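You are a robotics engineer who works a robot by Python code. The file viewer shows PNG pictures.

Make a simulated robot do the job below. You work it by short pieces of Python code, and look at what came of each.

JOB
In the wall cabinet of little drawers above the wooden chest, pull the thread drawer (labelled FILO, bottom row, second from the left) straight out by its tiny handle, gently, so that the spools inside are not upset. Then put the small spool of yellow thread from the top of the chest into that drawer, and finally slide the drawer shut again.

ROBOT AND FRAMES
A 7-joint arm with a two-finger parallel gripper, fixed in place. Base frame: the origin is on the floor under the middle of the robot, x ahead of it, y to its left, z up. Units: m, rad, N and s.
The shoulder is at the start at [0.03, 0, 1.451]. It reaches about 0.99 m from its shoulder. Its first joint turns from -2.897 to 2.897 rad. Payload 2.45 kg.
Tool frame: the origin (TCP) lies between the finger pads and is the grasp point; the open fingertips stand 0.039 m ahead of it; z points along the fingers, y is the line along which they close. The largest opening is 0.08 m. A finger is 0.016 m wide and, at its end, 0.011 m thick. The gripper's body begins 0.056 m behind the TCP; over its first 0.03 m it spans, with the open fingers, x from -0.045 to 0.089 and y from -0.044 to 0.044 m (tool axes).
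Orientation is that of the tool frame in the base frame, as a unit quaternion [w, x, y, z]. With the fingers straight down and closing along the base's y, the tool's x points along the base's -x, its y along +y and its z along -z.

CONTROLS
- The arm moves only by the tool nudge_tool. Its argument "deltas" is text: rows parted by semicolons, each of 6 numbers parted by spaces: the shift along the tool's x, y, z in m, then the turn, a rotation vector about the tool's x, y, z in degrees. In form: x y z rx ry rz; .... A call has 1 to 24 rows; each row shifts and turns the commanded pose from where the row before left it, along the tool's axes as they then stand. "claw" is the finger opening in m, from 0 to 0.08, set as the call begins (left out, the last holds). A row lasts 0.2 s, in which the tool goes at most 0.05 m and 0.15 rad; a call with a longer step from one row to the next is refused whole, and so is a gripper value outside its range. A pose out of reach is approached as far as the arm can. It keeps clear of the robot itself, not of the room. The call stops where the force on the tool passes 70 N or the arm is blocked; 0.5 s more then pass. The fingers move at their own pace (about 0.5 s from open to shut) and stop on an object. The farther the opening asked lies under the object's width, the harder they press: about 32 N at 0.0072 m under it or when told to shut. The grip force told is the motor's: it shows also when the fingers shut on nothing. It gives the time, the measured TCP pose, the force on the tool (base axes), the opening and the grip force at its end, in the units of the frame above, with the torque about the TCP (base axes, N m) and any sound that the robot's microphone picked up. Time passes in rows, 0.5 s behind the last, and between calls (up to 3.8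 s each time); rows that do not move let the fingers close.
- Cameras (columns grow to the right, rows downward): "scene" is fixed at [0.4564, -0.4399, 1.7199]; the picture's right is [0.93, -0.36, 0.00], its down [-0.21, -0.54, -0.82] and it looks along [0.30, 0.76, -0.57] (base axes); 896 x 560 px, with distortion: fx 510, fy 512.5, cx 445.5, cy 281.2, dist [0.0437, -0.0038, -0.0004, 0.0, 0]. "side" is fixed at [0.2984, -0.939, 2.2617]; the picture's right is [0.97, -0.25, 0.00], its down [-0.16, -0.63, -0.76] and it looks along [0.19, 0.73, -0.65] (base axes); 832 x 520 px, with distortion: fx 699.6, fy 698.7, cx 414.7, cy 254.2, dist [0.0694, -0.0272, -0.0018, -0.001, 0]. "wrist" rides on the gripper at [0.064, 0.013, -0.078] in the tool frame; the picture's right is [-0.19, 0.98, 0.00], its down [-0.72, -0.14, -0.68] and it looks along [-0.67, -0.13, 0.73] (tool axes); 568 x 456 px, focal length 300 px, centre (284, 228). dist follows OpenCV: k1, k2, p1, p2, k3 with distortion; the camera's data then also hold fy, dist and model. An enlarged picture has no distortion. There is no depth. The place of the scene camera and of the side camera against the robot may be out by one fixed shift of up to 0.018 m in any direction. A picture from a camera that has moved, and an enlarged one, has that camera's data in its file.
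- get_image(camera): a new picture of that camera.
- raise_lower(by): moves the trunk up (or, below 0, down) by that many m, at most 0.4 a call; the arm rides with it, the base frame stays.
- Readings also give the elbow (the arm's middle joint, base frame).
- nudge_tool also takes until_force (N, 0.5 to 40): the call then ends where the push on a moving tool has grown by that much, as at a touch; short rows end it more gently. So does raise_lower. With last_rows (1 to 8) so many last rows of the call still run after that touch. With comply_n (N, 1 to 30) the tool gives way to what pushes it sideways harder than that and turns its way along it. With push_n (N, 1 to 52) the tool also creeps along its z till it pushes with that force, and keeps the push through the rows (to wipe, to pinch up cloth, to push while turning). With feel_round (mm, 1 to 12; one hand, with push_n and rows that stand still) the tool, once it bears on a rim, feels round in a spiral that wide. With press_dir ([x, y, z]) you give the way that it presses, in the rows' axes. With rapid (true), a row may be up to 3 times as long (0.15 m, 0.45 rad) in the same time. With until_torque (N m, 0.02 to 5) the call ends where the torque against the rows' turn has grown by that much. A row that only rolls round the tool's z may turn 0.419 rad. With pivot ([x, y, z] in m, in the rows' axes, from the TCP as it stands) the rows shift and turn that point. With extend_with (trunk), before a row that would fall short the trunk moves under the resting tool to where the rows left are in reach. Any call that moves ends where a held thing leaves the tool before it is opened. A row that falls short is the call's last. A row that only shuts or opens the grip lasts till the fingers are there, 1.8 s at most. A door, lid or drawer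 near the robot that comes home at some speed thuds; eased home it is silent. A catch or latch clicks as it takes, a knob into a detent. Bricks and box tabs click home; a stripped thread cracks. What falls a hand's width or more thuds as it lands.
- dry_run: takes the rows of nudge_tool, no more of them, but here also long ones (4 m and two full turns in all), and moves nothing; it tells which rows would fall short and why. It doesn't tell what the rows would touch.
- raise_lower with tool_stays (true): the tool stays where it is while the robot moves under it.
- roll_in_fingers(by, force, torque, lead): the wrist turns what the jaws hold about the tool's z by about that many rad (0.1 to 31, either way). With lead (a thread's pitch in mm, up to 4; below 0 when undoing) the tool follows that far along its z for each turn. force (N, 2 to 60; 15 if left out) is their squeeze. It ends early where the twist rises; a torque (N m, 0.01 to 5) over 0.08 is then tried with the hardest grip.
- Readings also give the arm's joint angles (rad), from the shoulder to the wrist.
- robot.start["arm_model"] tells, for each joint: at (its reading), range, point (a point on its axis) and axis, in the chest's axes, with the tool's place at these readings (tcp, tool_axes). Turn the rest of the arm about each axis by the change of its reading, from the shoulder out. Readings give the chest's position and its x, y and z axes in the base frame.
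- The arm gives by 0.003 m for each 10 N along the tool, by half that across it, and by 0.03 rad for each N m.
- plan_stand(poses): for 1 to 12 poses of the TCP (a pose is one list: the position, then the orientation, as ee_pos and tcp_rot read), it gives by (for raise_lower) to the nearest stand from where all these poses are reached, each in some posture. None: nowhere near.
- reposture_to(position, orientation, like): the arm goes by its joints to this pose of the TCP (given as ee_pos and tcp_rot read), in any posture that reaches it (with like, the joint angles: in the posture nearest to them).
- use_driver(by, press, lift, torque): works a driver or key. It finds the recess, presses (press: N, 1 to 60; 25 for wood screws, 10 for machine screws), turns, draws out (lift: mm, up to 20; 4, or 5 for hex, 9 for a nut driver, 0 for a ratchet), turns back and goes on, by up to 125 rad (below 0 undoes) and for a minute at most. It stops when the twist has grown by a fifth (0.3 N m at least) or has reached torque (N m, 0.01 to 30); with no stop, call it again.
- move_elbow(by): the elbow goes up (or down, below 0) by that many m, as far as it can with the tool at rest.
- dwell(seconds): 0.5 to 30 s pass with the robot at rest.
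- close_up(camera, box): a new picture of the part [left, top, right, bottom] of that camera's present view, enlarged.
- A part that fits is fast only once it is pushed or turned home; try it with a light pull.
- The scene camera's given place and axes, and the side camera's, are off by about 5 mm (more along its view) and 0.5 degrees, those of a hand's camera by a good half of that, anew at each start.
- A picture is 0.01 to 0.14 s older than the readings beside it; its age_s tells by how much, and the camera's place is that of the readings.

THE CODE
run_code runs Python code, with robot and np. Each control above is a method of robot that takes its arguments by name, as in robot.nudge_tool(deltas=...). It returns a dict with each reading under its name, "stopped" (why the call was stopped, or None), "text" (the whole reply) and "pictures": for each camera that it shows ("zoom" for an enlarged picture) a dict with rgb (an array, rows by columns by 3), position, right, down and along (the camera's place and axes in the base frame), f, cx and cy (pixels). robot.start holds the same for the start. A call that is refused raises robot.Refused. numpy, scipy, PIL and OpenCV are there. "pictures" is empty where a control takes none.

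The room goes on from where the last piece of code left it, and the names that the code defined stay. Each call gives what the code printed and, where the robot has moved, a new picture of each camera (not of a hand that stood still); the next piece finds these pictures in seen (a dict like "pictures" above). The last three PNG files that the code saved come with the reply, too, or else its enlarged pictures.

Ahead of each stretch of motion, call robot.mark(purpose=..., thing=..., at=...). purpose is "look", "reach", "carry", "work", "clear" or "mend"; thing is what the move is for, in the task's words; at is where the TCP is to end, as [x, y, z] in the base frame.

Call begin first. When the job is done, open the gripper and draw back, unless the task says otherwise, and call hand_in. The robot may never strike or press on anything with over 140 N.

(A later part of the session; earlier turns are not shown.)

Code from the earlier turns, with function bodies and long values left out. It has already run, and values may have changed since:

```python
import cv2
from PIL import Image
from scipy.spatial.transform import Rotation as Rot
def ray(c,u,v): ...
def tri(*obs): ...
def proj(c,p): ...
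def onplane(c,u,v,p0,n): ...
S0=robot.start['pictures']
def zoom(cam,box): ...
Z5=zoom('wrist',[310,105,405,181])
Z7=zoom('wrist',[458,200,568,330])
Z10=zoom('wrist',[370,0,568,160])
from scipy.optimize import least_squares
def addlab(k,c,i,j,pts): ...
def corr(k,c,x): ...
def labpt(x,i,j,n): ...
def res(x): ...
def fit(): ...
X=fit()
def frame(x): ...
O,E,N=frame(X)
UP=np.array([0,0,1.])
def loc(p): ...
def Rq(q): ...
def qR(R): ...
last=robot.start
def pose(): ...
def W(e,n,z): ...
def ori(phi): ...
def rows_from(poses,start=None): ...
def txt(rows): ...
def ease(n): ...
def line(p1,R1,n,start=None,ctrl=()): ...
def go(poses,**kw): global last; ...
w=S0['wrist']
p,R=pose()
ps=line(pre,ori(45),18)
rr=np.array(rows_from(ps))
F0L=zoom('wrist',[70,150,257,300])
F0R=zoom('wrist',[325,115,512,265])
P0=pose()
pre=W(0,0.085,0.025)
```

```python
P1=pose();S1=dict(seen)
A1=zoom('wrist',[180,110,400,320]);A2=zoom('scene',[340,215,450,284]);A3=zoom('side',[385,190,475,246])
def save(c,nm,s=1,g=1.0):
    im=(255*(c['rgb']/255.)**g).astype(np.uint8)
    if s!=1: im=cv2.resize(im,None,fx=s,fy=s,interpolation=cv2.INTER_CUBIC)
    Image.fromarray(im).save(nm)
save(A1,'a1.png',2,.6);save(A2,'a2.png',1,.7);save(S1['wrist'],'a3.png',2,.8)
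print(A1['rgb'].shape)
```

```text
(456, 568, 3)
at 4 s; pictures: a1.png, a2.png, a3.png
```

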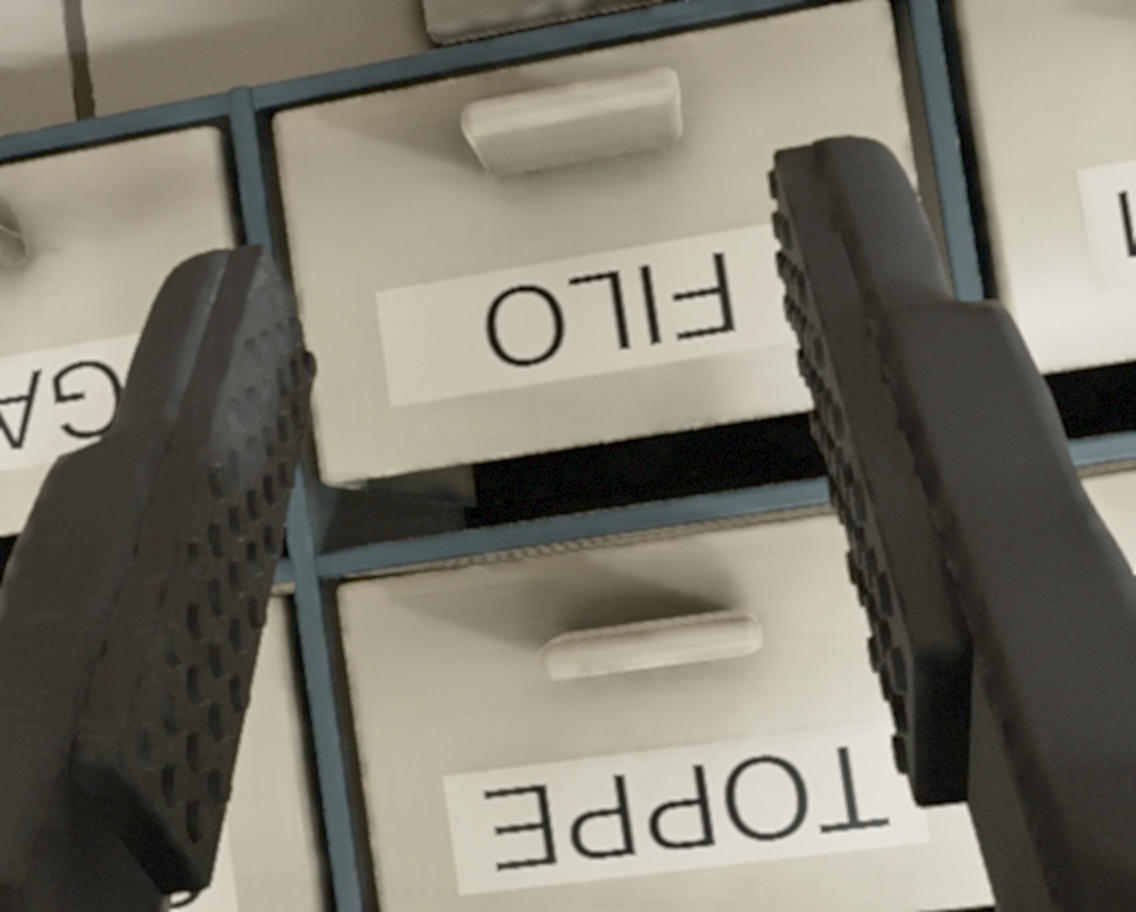

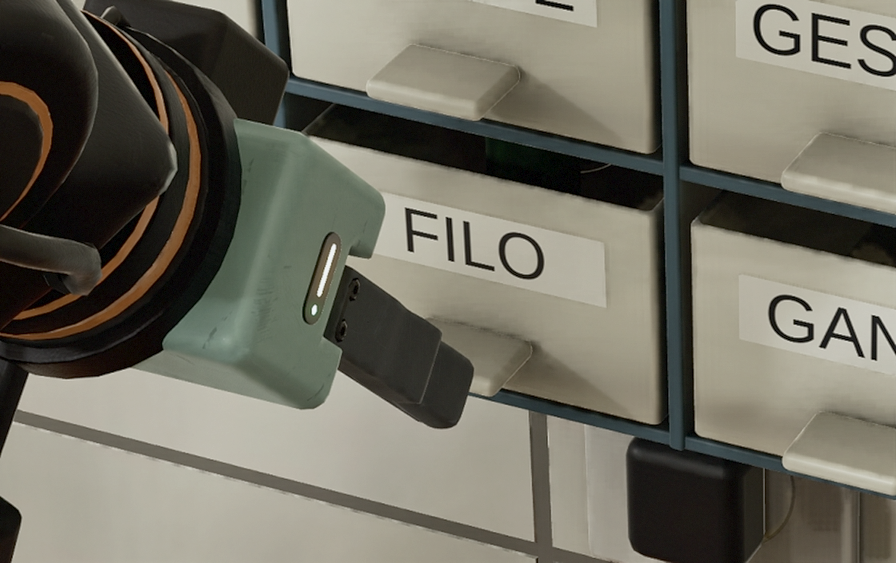

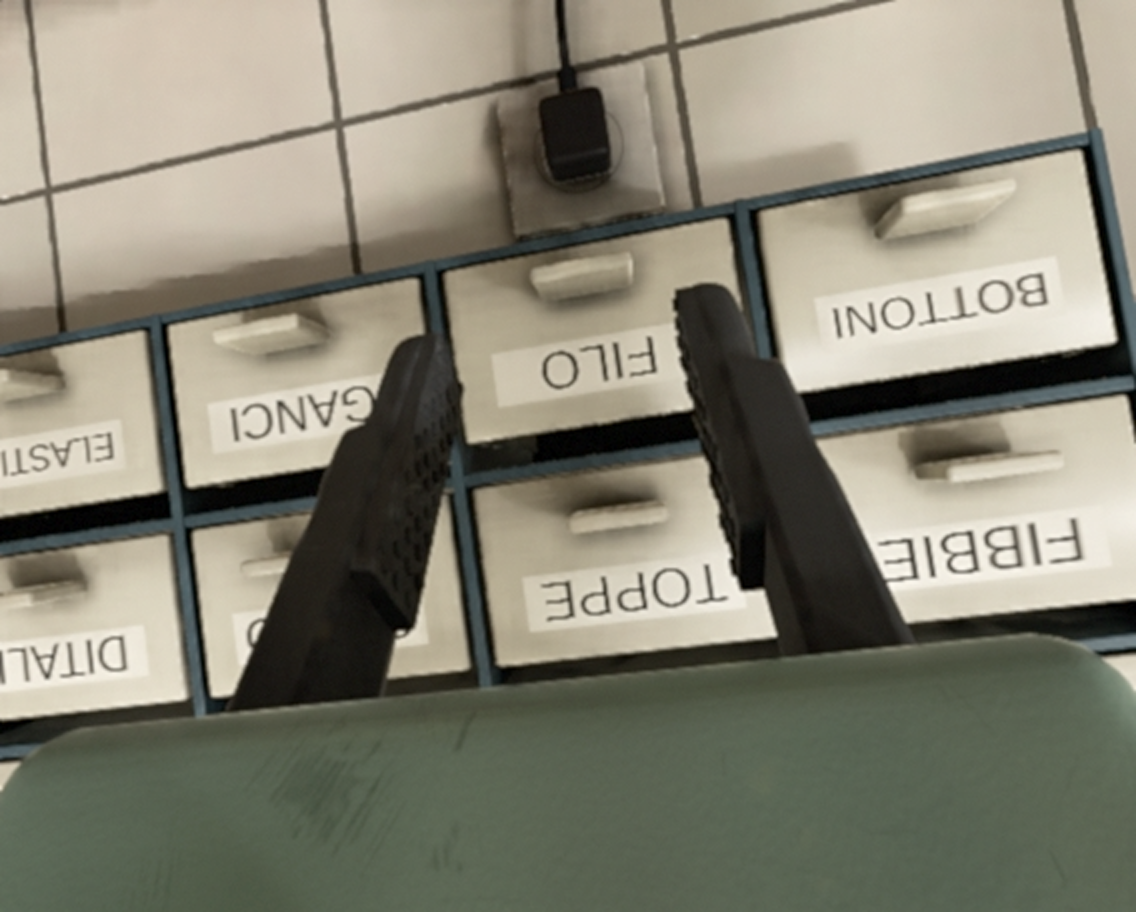

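```python
h=lambda pts:[None if p is None else (p[0]/2,p[1]/2) for p in pts]
w1=S1['wrist']
addlab('wrist',A1,0,0,h([None,(391,406),(376,292),None]));addlab('wrist',A1,0,1,h([(929,840),(460,895),(444,775),None]));addlab('wrist',A1,-1,0,h([None,None,(1077,169),None]))
addlab('wrist',w1,-1,0,h([(1064,316),(824,354),(816,299),(1054,256)]));addlab('wrist',w1,1,0,h([None,(214,453),(208,404),None]))
addlab('wrist',w1,2,0,h([(124,468),None,None,(119,419)]));addlab('wrist',w1,2,1,h([(150,675),None,None,(144,624)]));addlab('wrist',w1,-1,1,h([(1110,567),None,None,(1099,502)]))
B1=zoom('scene',[160,160,420,400]);B2=zoom('side',[320,140,480,330])
PAD=[(F0L,P0,.0801,0,-1,1,1,356,32),(F0L,P0,.0801,0,-1,-1,1,396,110),(F0L,P0,.0801,0,-1,1,0,217,343),(F0L,P0,.0801,0,-1,-1,0,290,430),
(F0R,P0,.0801,0,1,1,1,156,30),(F0R,P0,.0801,0,1,1,0,311,322),(F0R,P0,.0801,0,1,-1,0,291,437),
(A1,P1,.046,1,-1,1,1,132,123.5),(A1,P1,.046,1,-1,1,0,57.5,386),(A1,P1,.046,1,-1,-1,0,104,443.5),(A1,P1,.046,1,1,1,1,388.5,76),(A1,P1,.046,1,1,1,0,457.5,326.5),(A1,P1,.046,1,1,-1,0,458.5,401.5)]
LED=[('scene',B1,P0,495,232),('side',B2,P0,413,335),('scene',A2,P1,314,309)]
def res2(y):
    x=y[:-9];a,b,z0,z1,ln,_=y[-9:-3];led=y[-3:]
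    r=list(res(x))
    for c,(p,R),w,k,sy,sx,tip,u,v in PAD:
        q=[sx*a,sy*(w/2+b),(z0,z1)[k]-(0 if tip else ln)]
        r+=list((proj(corr('wrist',c,x),p+R.apply(q))-[u,v])/3)
    for k,c,(p,R),u,v in LED: r+=list((proj(corr(k,c,x),p+R.apply(led))-[u,v])/3)
    r+=[(z0-.039)/.001,b/.001,(a-.008)/.001,_]
    return np.array(r)
s=least_squares(res2,np.r_[X,.008,0,.039,.045,.05,0,0.008,-.04,-.065],x_scale=.01,loss='soft_l1')
Y=s.x;X=Y[:-9];sd=np.sqrt(np.diag(np.linalg.inv(s.jac.T@s.jac)))
rr=res2(Y);print('rms',np.sqrt(np.mean(rr**2)),np.abs(rr).max());print(rr[-36:])
print(X[:18].reshape(3,6),X[18:21]);print('cab',X[21:29],sd[21:29],np.degrees(X[24]));print('spool',X[29:32],sd[29:32]);print('pad',Y[-9:],sd[-9:])
print('shift in old frame',loc(X[21:24]))
```

```text
rms 0.815214203623926 6.417405010454767
[ 0.9516 -0.8598  0.4928  0.8048  1.4575 -0.3328  0.2918  0.0378  0.3779 -0.1847  2.6667  0.4868  2.5234 -0.4472 -1.6432 -0.051  -2.3729 -2.5385
 -2.8571 -0.4565 -4.3088  0.9442 -6.4174  0.7691 -5.8767  0.511  -0.2857  0.1447 -0.0407 -0.0885  0.056  -0.2171  0.0647  0.4239 -0.6171 -0.    ]
[[-0.      0.0017  0.0034  0.0064  0.0073 -0.001 ]
 [-0.0005 -0.0002 -0.0052 -0.0028 -0.0011 -0.0006]
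 [ 0.0024 -0.0016 -0.0023  0.0015  0.0035  0.0058]] [-0.0073 -0.0064 -0.009 ]
cab [ 0.6844  0.3905  1.1954 -0.7846  0.1051  0.075   0.0701  0.0182] [0.0009 0.001  0.0006 0.0022 0.0003 0.0002 0.0002 0.0001] -44.95297029299515
spool [0.7658 0.0216 0.9032] [0.0019 0.0015 0.0025]
pad [ 0.0074  0.0004  0.0391  0.0289  0.0589 -0.      0.0056 -0.0425 -0.078 ] [0.0002 0.0004 0.0009 0.001  0.0008 1.     0.0009 0.0018 0.0032]
shift in old frame [-0.0051 -0.0078 -0.0024]
at 4 s; pictures: 027_zoom.png, 028_zoom.png
```

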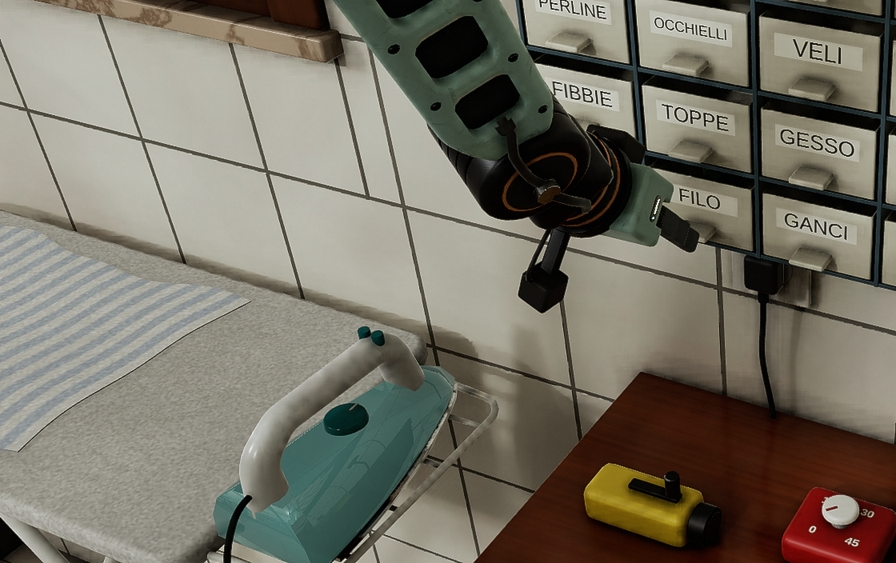

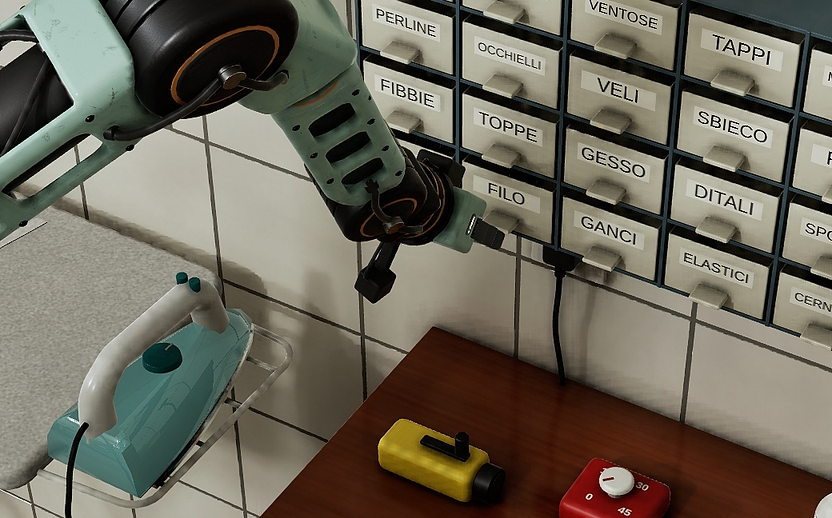

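```python
for c,(p,R) in [(S0['wrist'],P0),(F0L,P0),(w1,P1),(A1,P1)]:
    print(R.inv().apply(c['position']-p),R.inv().apply(c['right']),R.inv().apply(c['along']),c['f'],c['cx'],c['cy'])
def draw(c,k,pts,nm,s=1,g=.7,lines=()):
    cc=corr(k,c,X);im=(255*(c['rgb']/255.)**g).astype(np.uint8);im=np.ascontiguousarray(cv2.resize(im,None,fx=s,fy=s,interpolation=cv2.INTER_CUBIC))
    for p in pts: cv2.circle(im,tuple(int(round(t)) for t in proj(cc,p)*s),3,(255,0,0),-1)
    for L in lines: cv2.polylines(im,[np.array([np.round(proj(cc,p)*s) for p in L],np.int32)],True,(0,255,0),1)
    Image.fromarray(im).save(nm)
O,E,N=frame(X)
p,R=P1
pads=[[p+R.apply([sx*.008,sy*yy,z]) for sx,z in [(1,.029),(-1,.029),(-1,-.03),(1,-.03)]] for sy in(-1,1) for yy in (.023,.034)]
hd=[[W(-.015,0,z),W(.015,0,z),W(.015,.02,z),W(-.015,.02,z)] for z in(-.024,-.029)]
draw(A1,'wrist',[],'d1.png',2,.6,pads+hd);draw(A2,'scene',[],'d2.png',1,.7,pads+hd);draw(A3,'side',[],'d3.png',1,.7,pads+hd)
```

```text
[ 0.0634  0.0097 -0.0774] [-0.1899  0.9818 -0.0022] [-0.669  -0.1279  0.7323] 300.1 284.0 228.0
[ 0.0634  0.0097 -0.0774] [-0.1899  0.9818 -0.0022] [-0.669  -0.1279  0.7323] 911.5 650.0 237.1
[ 0.064   0.0127 -0.0779] [-0.1922  0.9814  0.0039] [-0.6675 -0.1335  0.7325] 300.1 284.0 228.0
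[ 0.064   0.0127 -0.0779] [-0.1922  0.9814  0.0039] [-0.6675 -0.1335  0.7325] 651.6 271.0 256.2
at 4 s; pictures: d1.png, d2.png, d3.png
```

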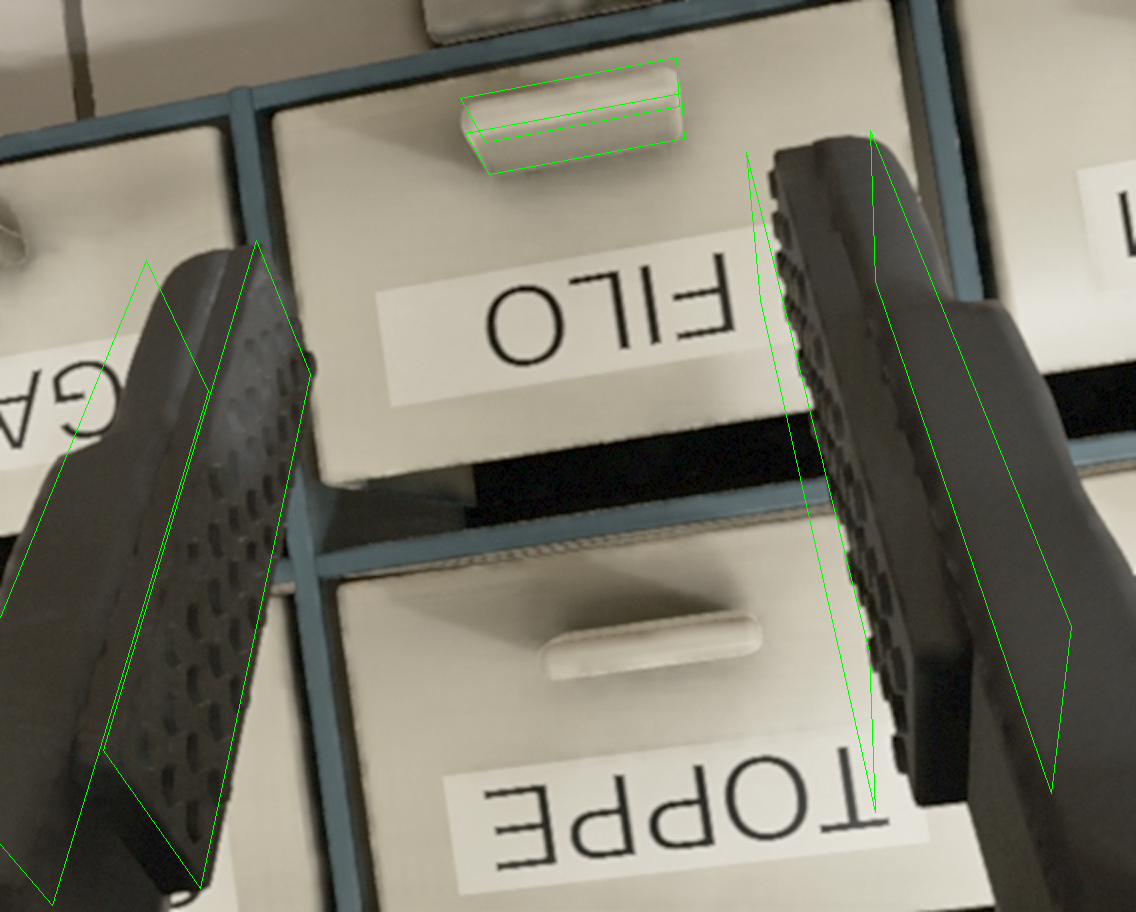

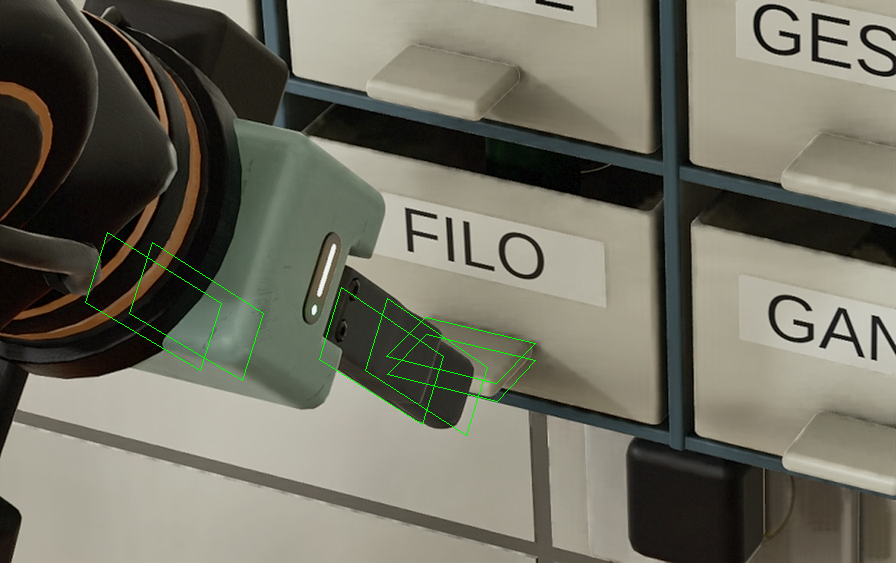

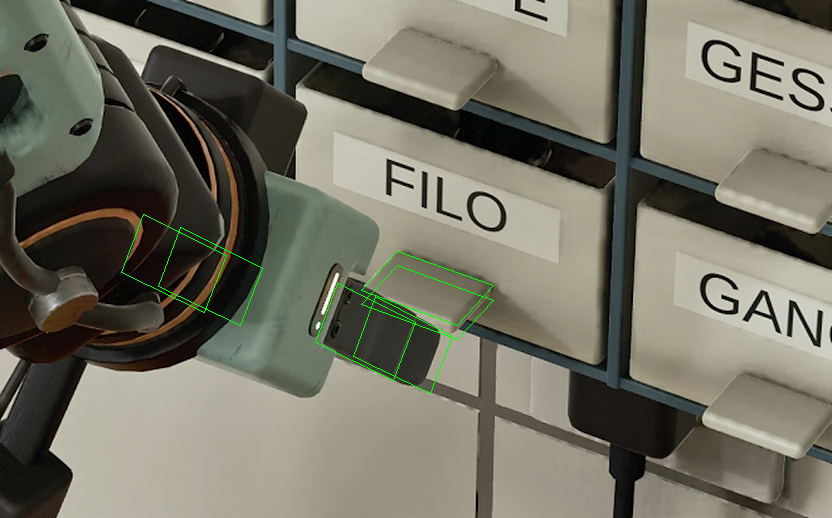

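```python
p,R=P1
MOUNT={k:R.inv().apply(w1[k]-(p if k=='position' else 0)) for k in('position','right','down','along')}
p,R=P0
for c in (Z5,Z7,Z10,F0L,F0R):
    for k in MOUNT: c[k]=R.apply(MOUNT[k])+(p if k=='position' else 0)
LED.append(('side',A3,P1,318,326))
s=least_squares(res2,Y,x_scale=.01,loss='soft_l1')
Y=s.x;X=Y[:-9];sd=np.sqrt(np.diag(np.linalg.inv(s.jac.T@s.jac)))
rr=res2(Y);print('rms',np.sqrt(np.mean(rr**2)),np.abs(rr).max());print(rr[-38:])
print(X[:18].reshape(3,6),X[18:21]);print('cab',X[21:29],sd[21:29],np.degrees(X[24]));print('spool',X[29:32],sd[29:32]);print('pad',Y[-9:],sd[-9:])
print('shift in old frame',loc(X[21:24]))
O,E,N=frame(X)
p,R=P1;zt=Y[-6]
pads=[[p+R.apply([sx*.008,sy*yy,z]) for sx,z in [(1,zt),(-1,zt),(-1,zt-Y[-5]),(1,zt-Y[-5])]] for sy in(-1,1) for yy in (.023,.034)]
hd=[[W(-.015,0,z),W(.015,0,z),W(.015,.02,z),W(-.015,.02,z)] for z in(-.024,-.029)]
draw(A1,'wrist',[],'d1.png',2,.6,pads+hd);draw(A2,'scene',[],'d2.png',1,.7,pads+hd)
print(loc(p),np.degrees((ori(45).inv()*R).as_rotvec()))
```

```text
rms 0.5070446726312569 2.1737915335887315
[ 0.3109 -0.47    0.0103  1.1335 -0.037  -0.6411 -0.9796 -0.3961 -0.3358  0.0873 -0.0971  0.7498  0.2509 -0.2051  0.23   -0.4689  0.4139 -2.1738
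 -0.1074  0.0934 -0.2639  0.0132  0.293   0.5589  0.0856  0.6572 -0.3062  0.1018 -0.179  -0.12   -0.0369 -0.0123  0.2074 -0.2855 -0.3511  1.0846
 -0.4872 -0.    ]
[[-0.0001  0.002   0.0026  0.0049  0.0083  0.0001]
 [-0.0005 -0.0005 -0.0043 -0.0041 -0.0007  0.0007]
 [ 0.0009 -0.0008 -0.0036 -0.0004  0.0028  0.0071]] [-0.0075 -0.0056 -0.0078]
cab [ 0.6842  0.388   1.1965 -0.7857  0.1048  0.075   0.07    0.0182] [0.0008 0.0008 0.0006 0.0022 0.0003 0.0002 0.0002 0.0001] -45.01863414420567
spool [0.7638 0.0177 0.9076] [0.0018 0.0014 0.0025]
pad [ 0.0075  0.0011  0.0386  0.0279  0.0596 -0.      0.006  -0.0436 -0.0795] [0.0002 0.0003 0.001  0.001  0.0007 1.     0.0007 0.0015 0.003 ]
shift in old frame [0.0017 0.0019 0.0011]
[0.0036 0.0917 0.0278] [-0.5253 -0.2333 -0.3173]
at 4 s; pictures: d1.png, d2.png
```

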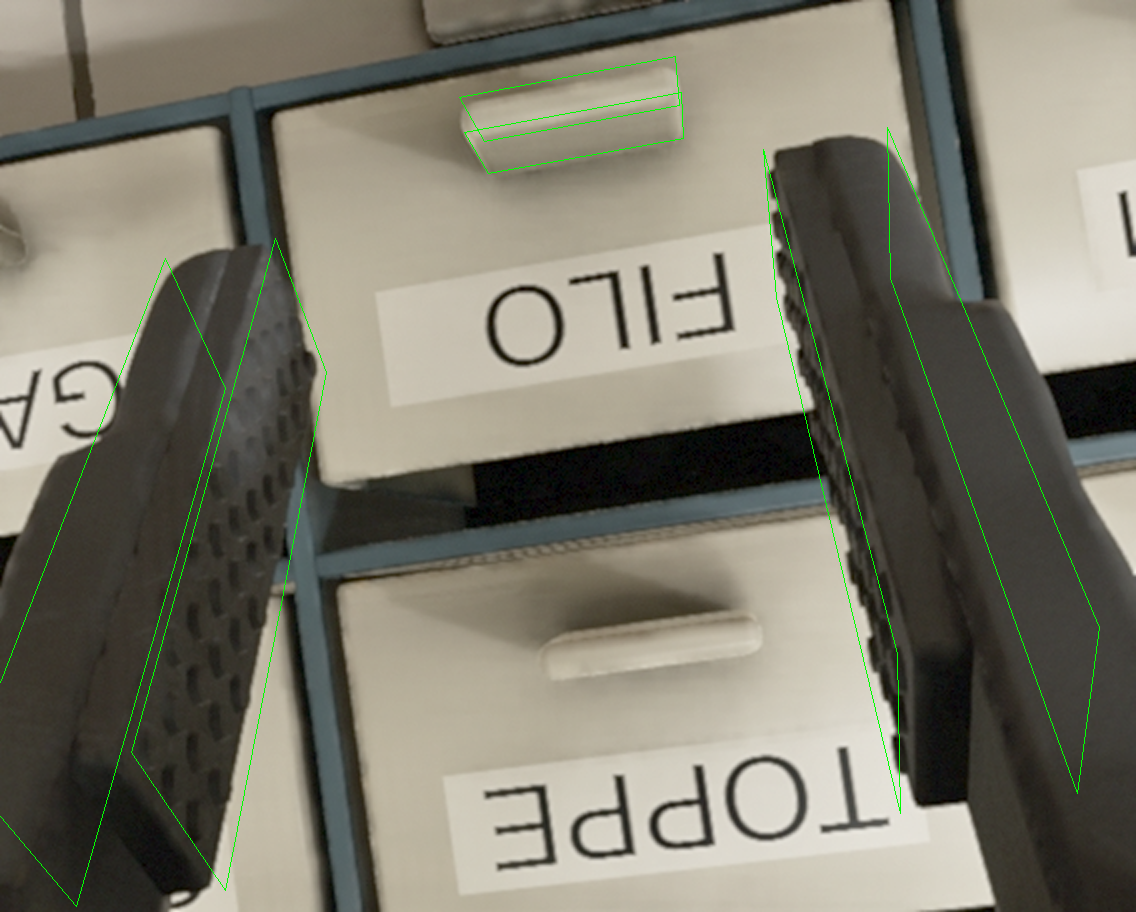

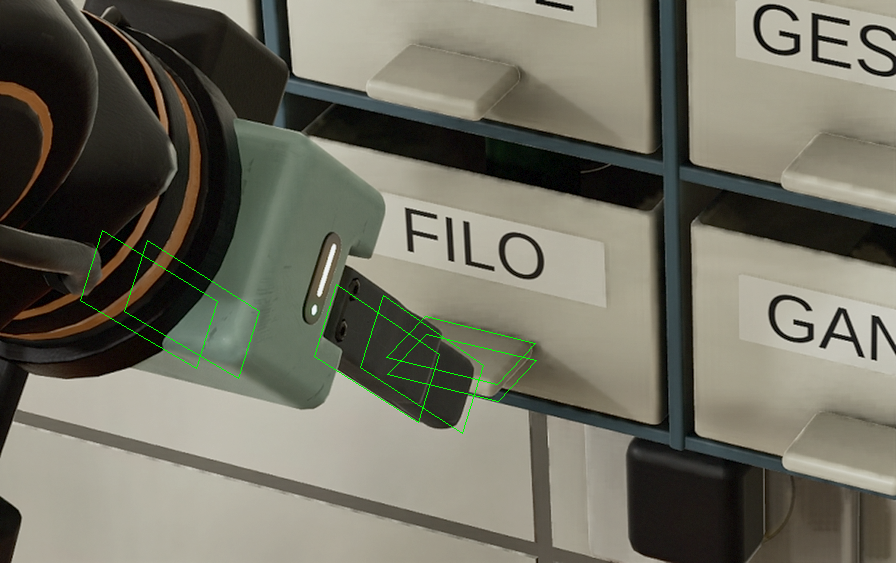

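```python
g=W(0,0.027,-0.013)
robot.mark(purpose='reach',thing='handle of the FILO drawer',at=list(map(float,g)))
r=go(line(g,ori(45),8),claw=0.040)
P2=pose()
A1=zoom('wrist',[200,130,400,290]);A2=zoom('scene',[350,225,450,288])
def overlay(P,w,zt,d=0):
    p,R=P
    pads=[[p+R.apply([sx*.008,sy*yy,z]) for sx,z in [(1,zt),(-1,zt),(-1,zt-.06),(1,zt-.06)]] for sy in(-1,1) for yy in (w/2,)]
    hd=[[W(-.015,d,z),W(.015,d,z),W(.015,d+.02,z),W(-.015,d+.02,z)] for z in(-.024,-.029)]
    lab=[[labpt(X,0,0,n)+N*d for n in range(4)]]
    return pads+hd+lab
draw(A1,'wrist',[],'d1.png',2,.6,overlay(P2,.04,.026));draw(A2,'scene',[],'d2.png',1,.7,overlay(P2,.04,.026))
```

```text
t: 7.3
ee_pos: [0.6668, 0.3703, 1.1837]
tcp_rot: [0.351, -0.354, 0.855, 0.144]
ft_force: [-0.4, 0.2, 0.1]
torque: [0.03, 0.01, 0.04]
gripper_width: 0.04
grip_force: 0.2
joint angles: [-0.168, 1.086, 0.438, 1.56, 0.079, -0.169, -0.627]
elbow: [0.3957, 0.0792, 1.6096]
joints allow a turn about the tool's z of: [5.585, -5.061]
trunk travel left (down, up): [-0.479, 0.061]
chest position: [-0.0001, 0.0009, 1.4503]
chest axes: [[1.0, 0.0, -0.0003], [0.0, 1.0, -0.0002], [0.0003, 0.0002, 1.0]]
loc [ 0.0002  0.0248 -0.0128]
at 7 s; pictures: scene, wrist, side, d1.png, d2.png
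```

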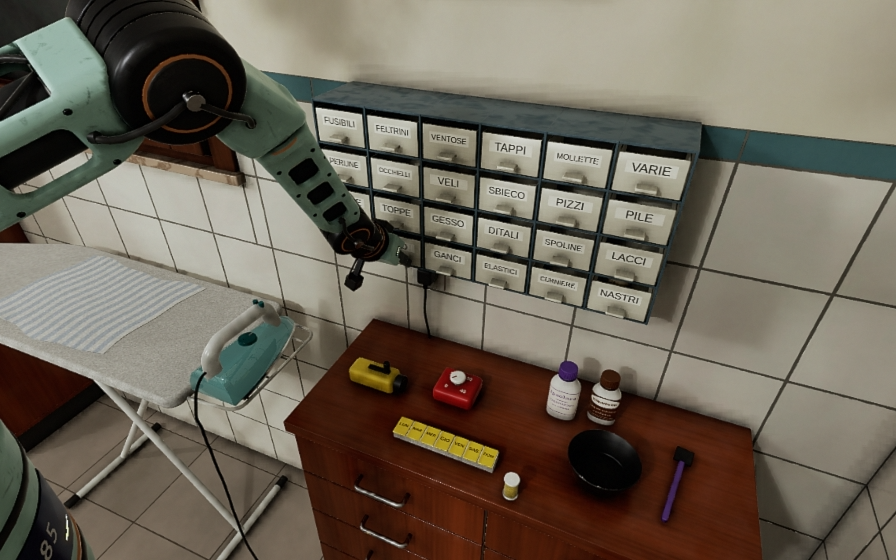

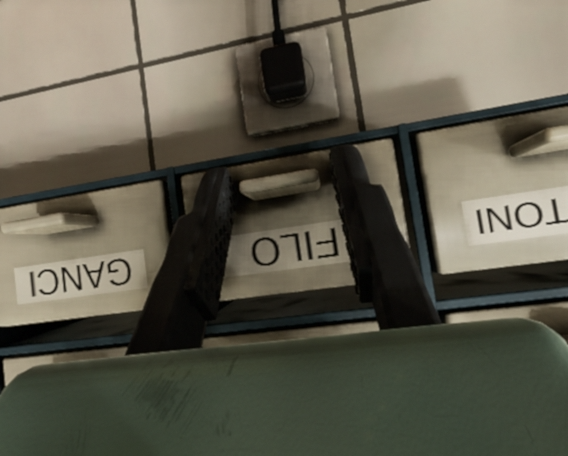

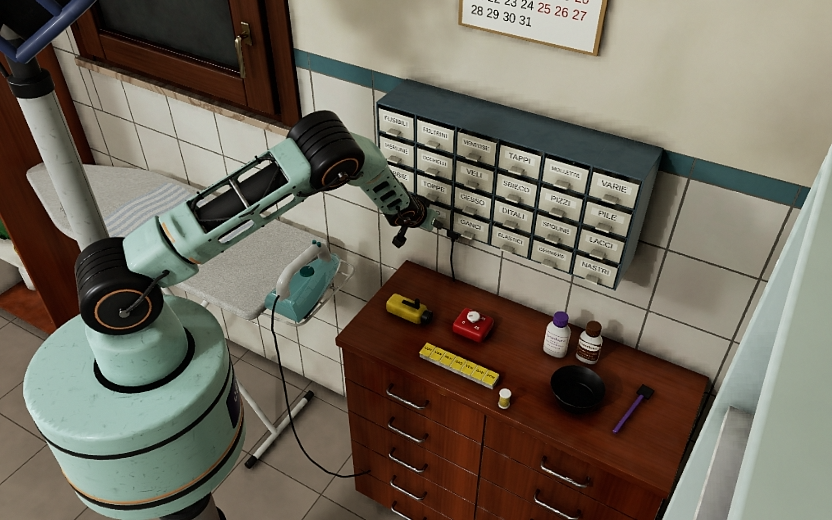

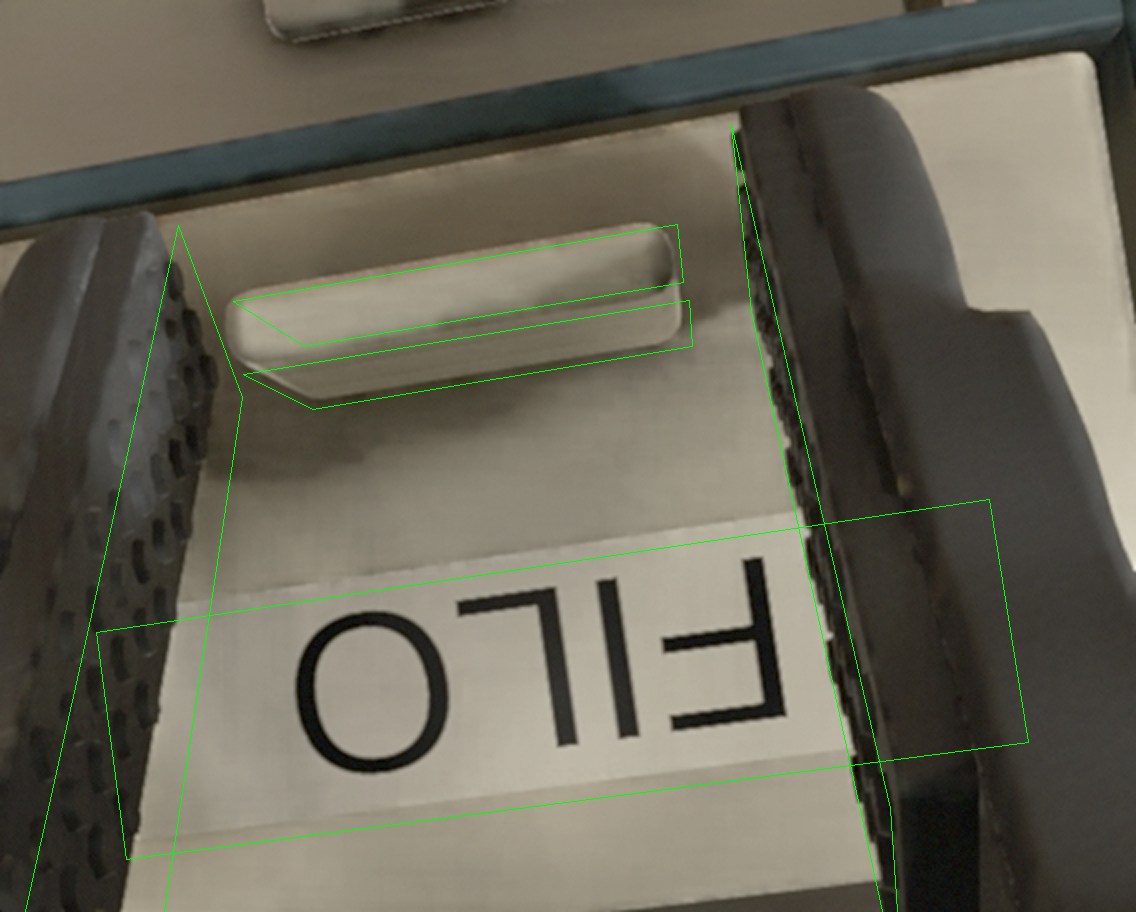

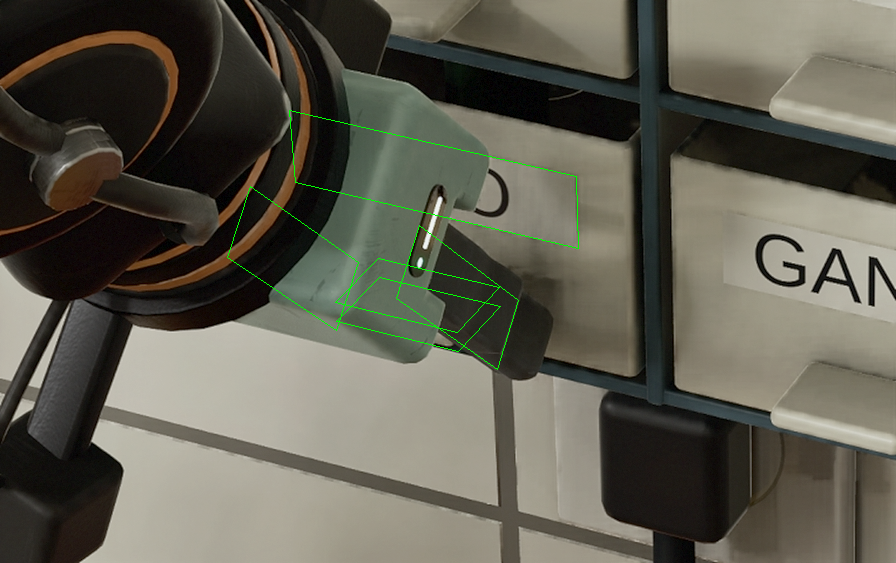

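```python
p,R=P2
for c in (A1,seen['wrist']):print(R.inv().apply(c['position']-p),R.inv().apply(c['right']),R.inv().apply(c['along']))
def remount(c,P):
    p,R=P;c=dict(c)
    for k in MOUNT: c[k]=R.apply(MOUNT[k])+(p if k=='position' else 0)
    return c
A1m=remount(A1,P2)
draw(A1m,'wrist',[],'d1.png',2,.6,overlay(P2,.042,.026))
```

```text
[ 0.0665  0.0122 -0.0786] [-0.1942  0.981  -0.0006] [-0.6703 -0.1322  0.7303]
[ 0.0665  0.0122 -0.0786] [-0.1942  0.981  -0.0006] [-0.6703 -0.1322  0.7303]
at 7 s; pictures: d1.png
```

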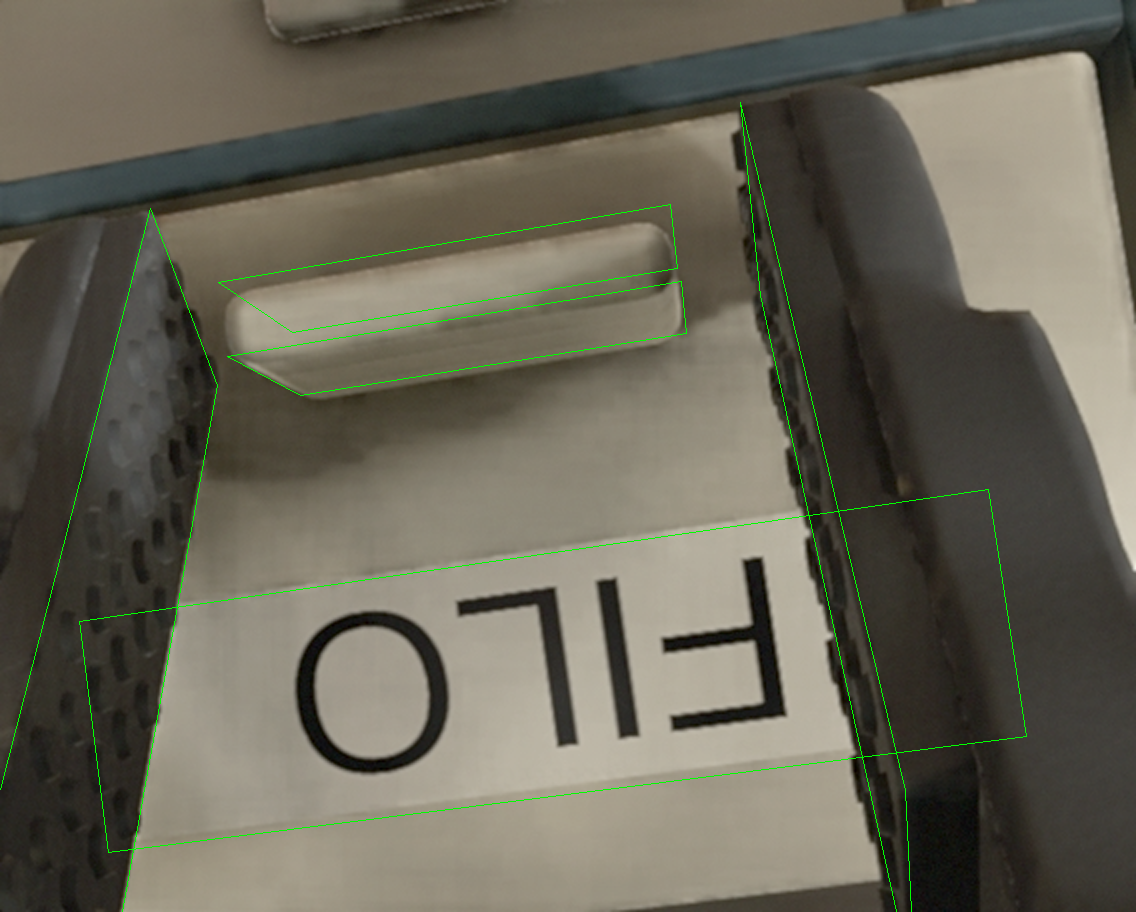

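```python
robot.mark(purpose='reach',thing='handle of the FILO drawer',at=list(map(float,g)))
last=robot.nudge_tool(deltas='0 0 0 0 0 0; 0 0 0 0 0 0',claw=0.023);print(last['text']);print(loc(pose()[0]),np.degrees((ori(45).inv()*pose()[1]).as_rotvec()))
```

```text
t: 8.6
ee_pos: [0.6668, 0.37, 1.1833]
tcp_rot: [0.351, -0.354, 0.855, 0.144]
ft_force: [-1.6, -0.8, -0.3]
mean force: [-0.15, -0.01, 0.1]
torque: [-0.04, 0.01, 0.01]
gripper_width: 0.0301
grip_force: 31.6
joint angles: [-0.169, 1.086, 0.438, 1.56, 0.079, -0.169, -0.627]
elbow: [0.3994, 0.0811, 1.6082]
joints allow a turn about the tool's z of: [5.585, -5.061]
trunk travel left (down, up): [-0.479, 0.061]
chest position: [-0.0001, 0.0008, 1.4503]
chest axes: [[1.0, 0.0, -0.0003], [0.0, 1.0, -0.0001], [0.0003, 0.0001, 1.0]]
[ 0.0004  0.025  -0.0132] [ 0.1289  0.4149 -0.0546]
at 9 s; pictures: scene, wrist, side
```

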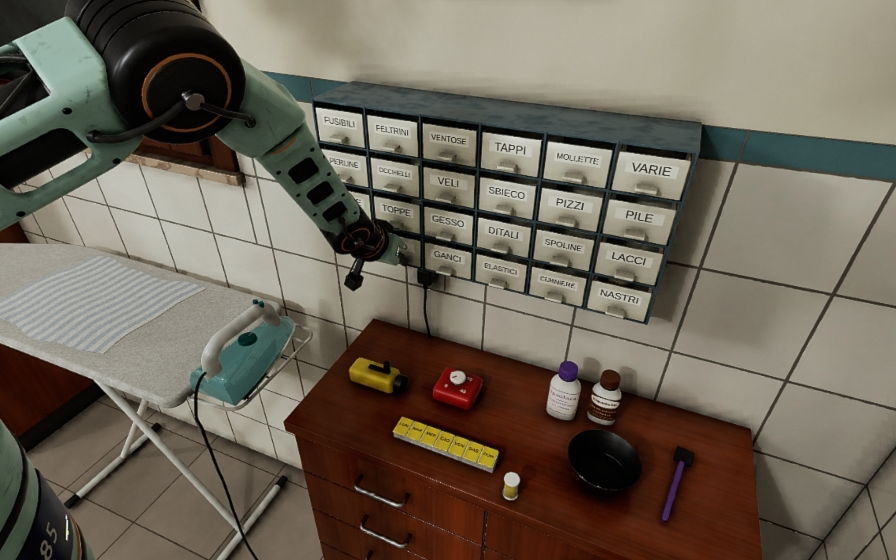

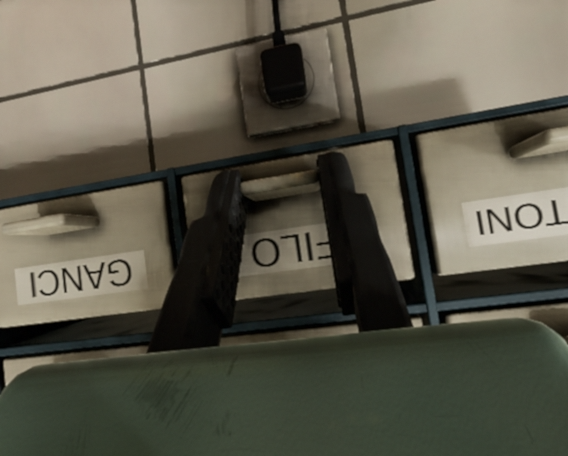

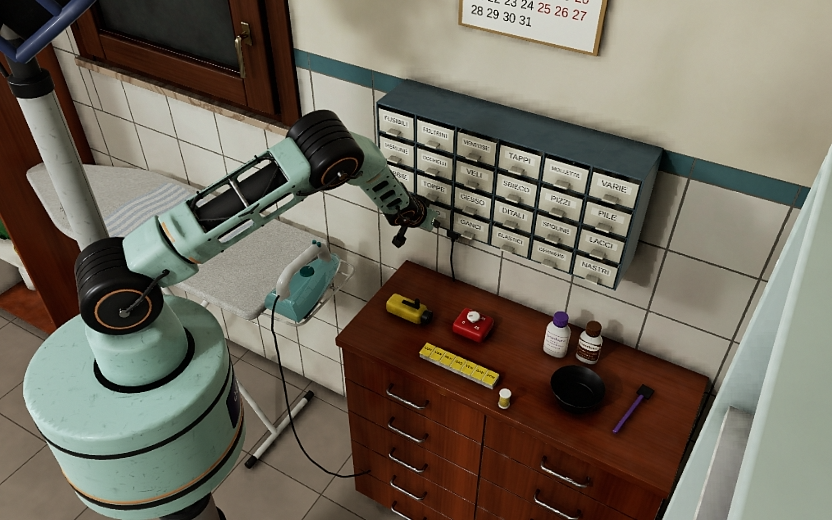

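```python
G0=zoom('wrist',[150,110,450,350]);PG0=pose()
Rg=ori(45)*Rot.from_rotvec(np.radians([0.13,0.3,0]))
def straight(vec,R,n,ramp=4):
    v=np.minimum(1,np.minimum(np.arange(1,n+1),np.arange(n,0,-1))/(ramp+1.));v/=v.sum()
    d=R.inv().apply(vec);return [np.r_[d*a,0,0,0] for a in v]
robot.mark(purpose='work',thing='FILO drawer',at=list(map(float,pose()[0]+N*0.08)))
last=robot.nudge_tool(deltas=txt(straight(N*0.08,Rg,21)),until_force=8);print(last['text']);print(loc(pose()[0]))
G1=zoom('wrist',[150,110,450,350]);C1=zoom('scene',[320,205,460,305]);C2=zoom('side',[370,180,490,260])
save(G1,'a1.png',2,.7);save(C1,'a2.png',1,.7);save(C2,'a3.png',1,.7)
```

```text
t: 13.2
ee_pos: [0.6097, 0.3128, 1.183]
tcp_rot: [0.353, -0.353, 0.855, 0.144]
ft_force: [2.1, -0.5, 0.5]
torque: [0.01, -0.08, -0.02]
gripper_width: 0.0301
grip_force: 31.6
joint angles: [-0.03, 1.012, 0.504, 1.838, 0.0, -0.328, -0.623]
elbow: [0.3921, 0.0309, 1.6368]
joints allow a turn about the tool's z of: [5.585, -4.887]
trunk travel left (down, up): [-0.479, 0.061]
chest position: [0.0002, 0.0007, 1.4503]
chest axes: [[1.0, 0.0, -0.0006], [0.0, 1.0, 0.0], [0.0006, 0.0, 1.0]]
[ 0.0005  0.1058 -0.0135]
at 13 s; pictures: scene, wrist, side, a1.png, a2.png, a3.png
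```

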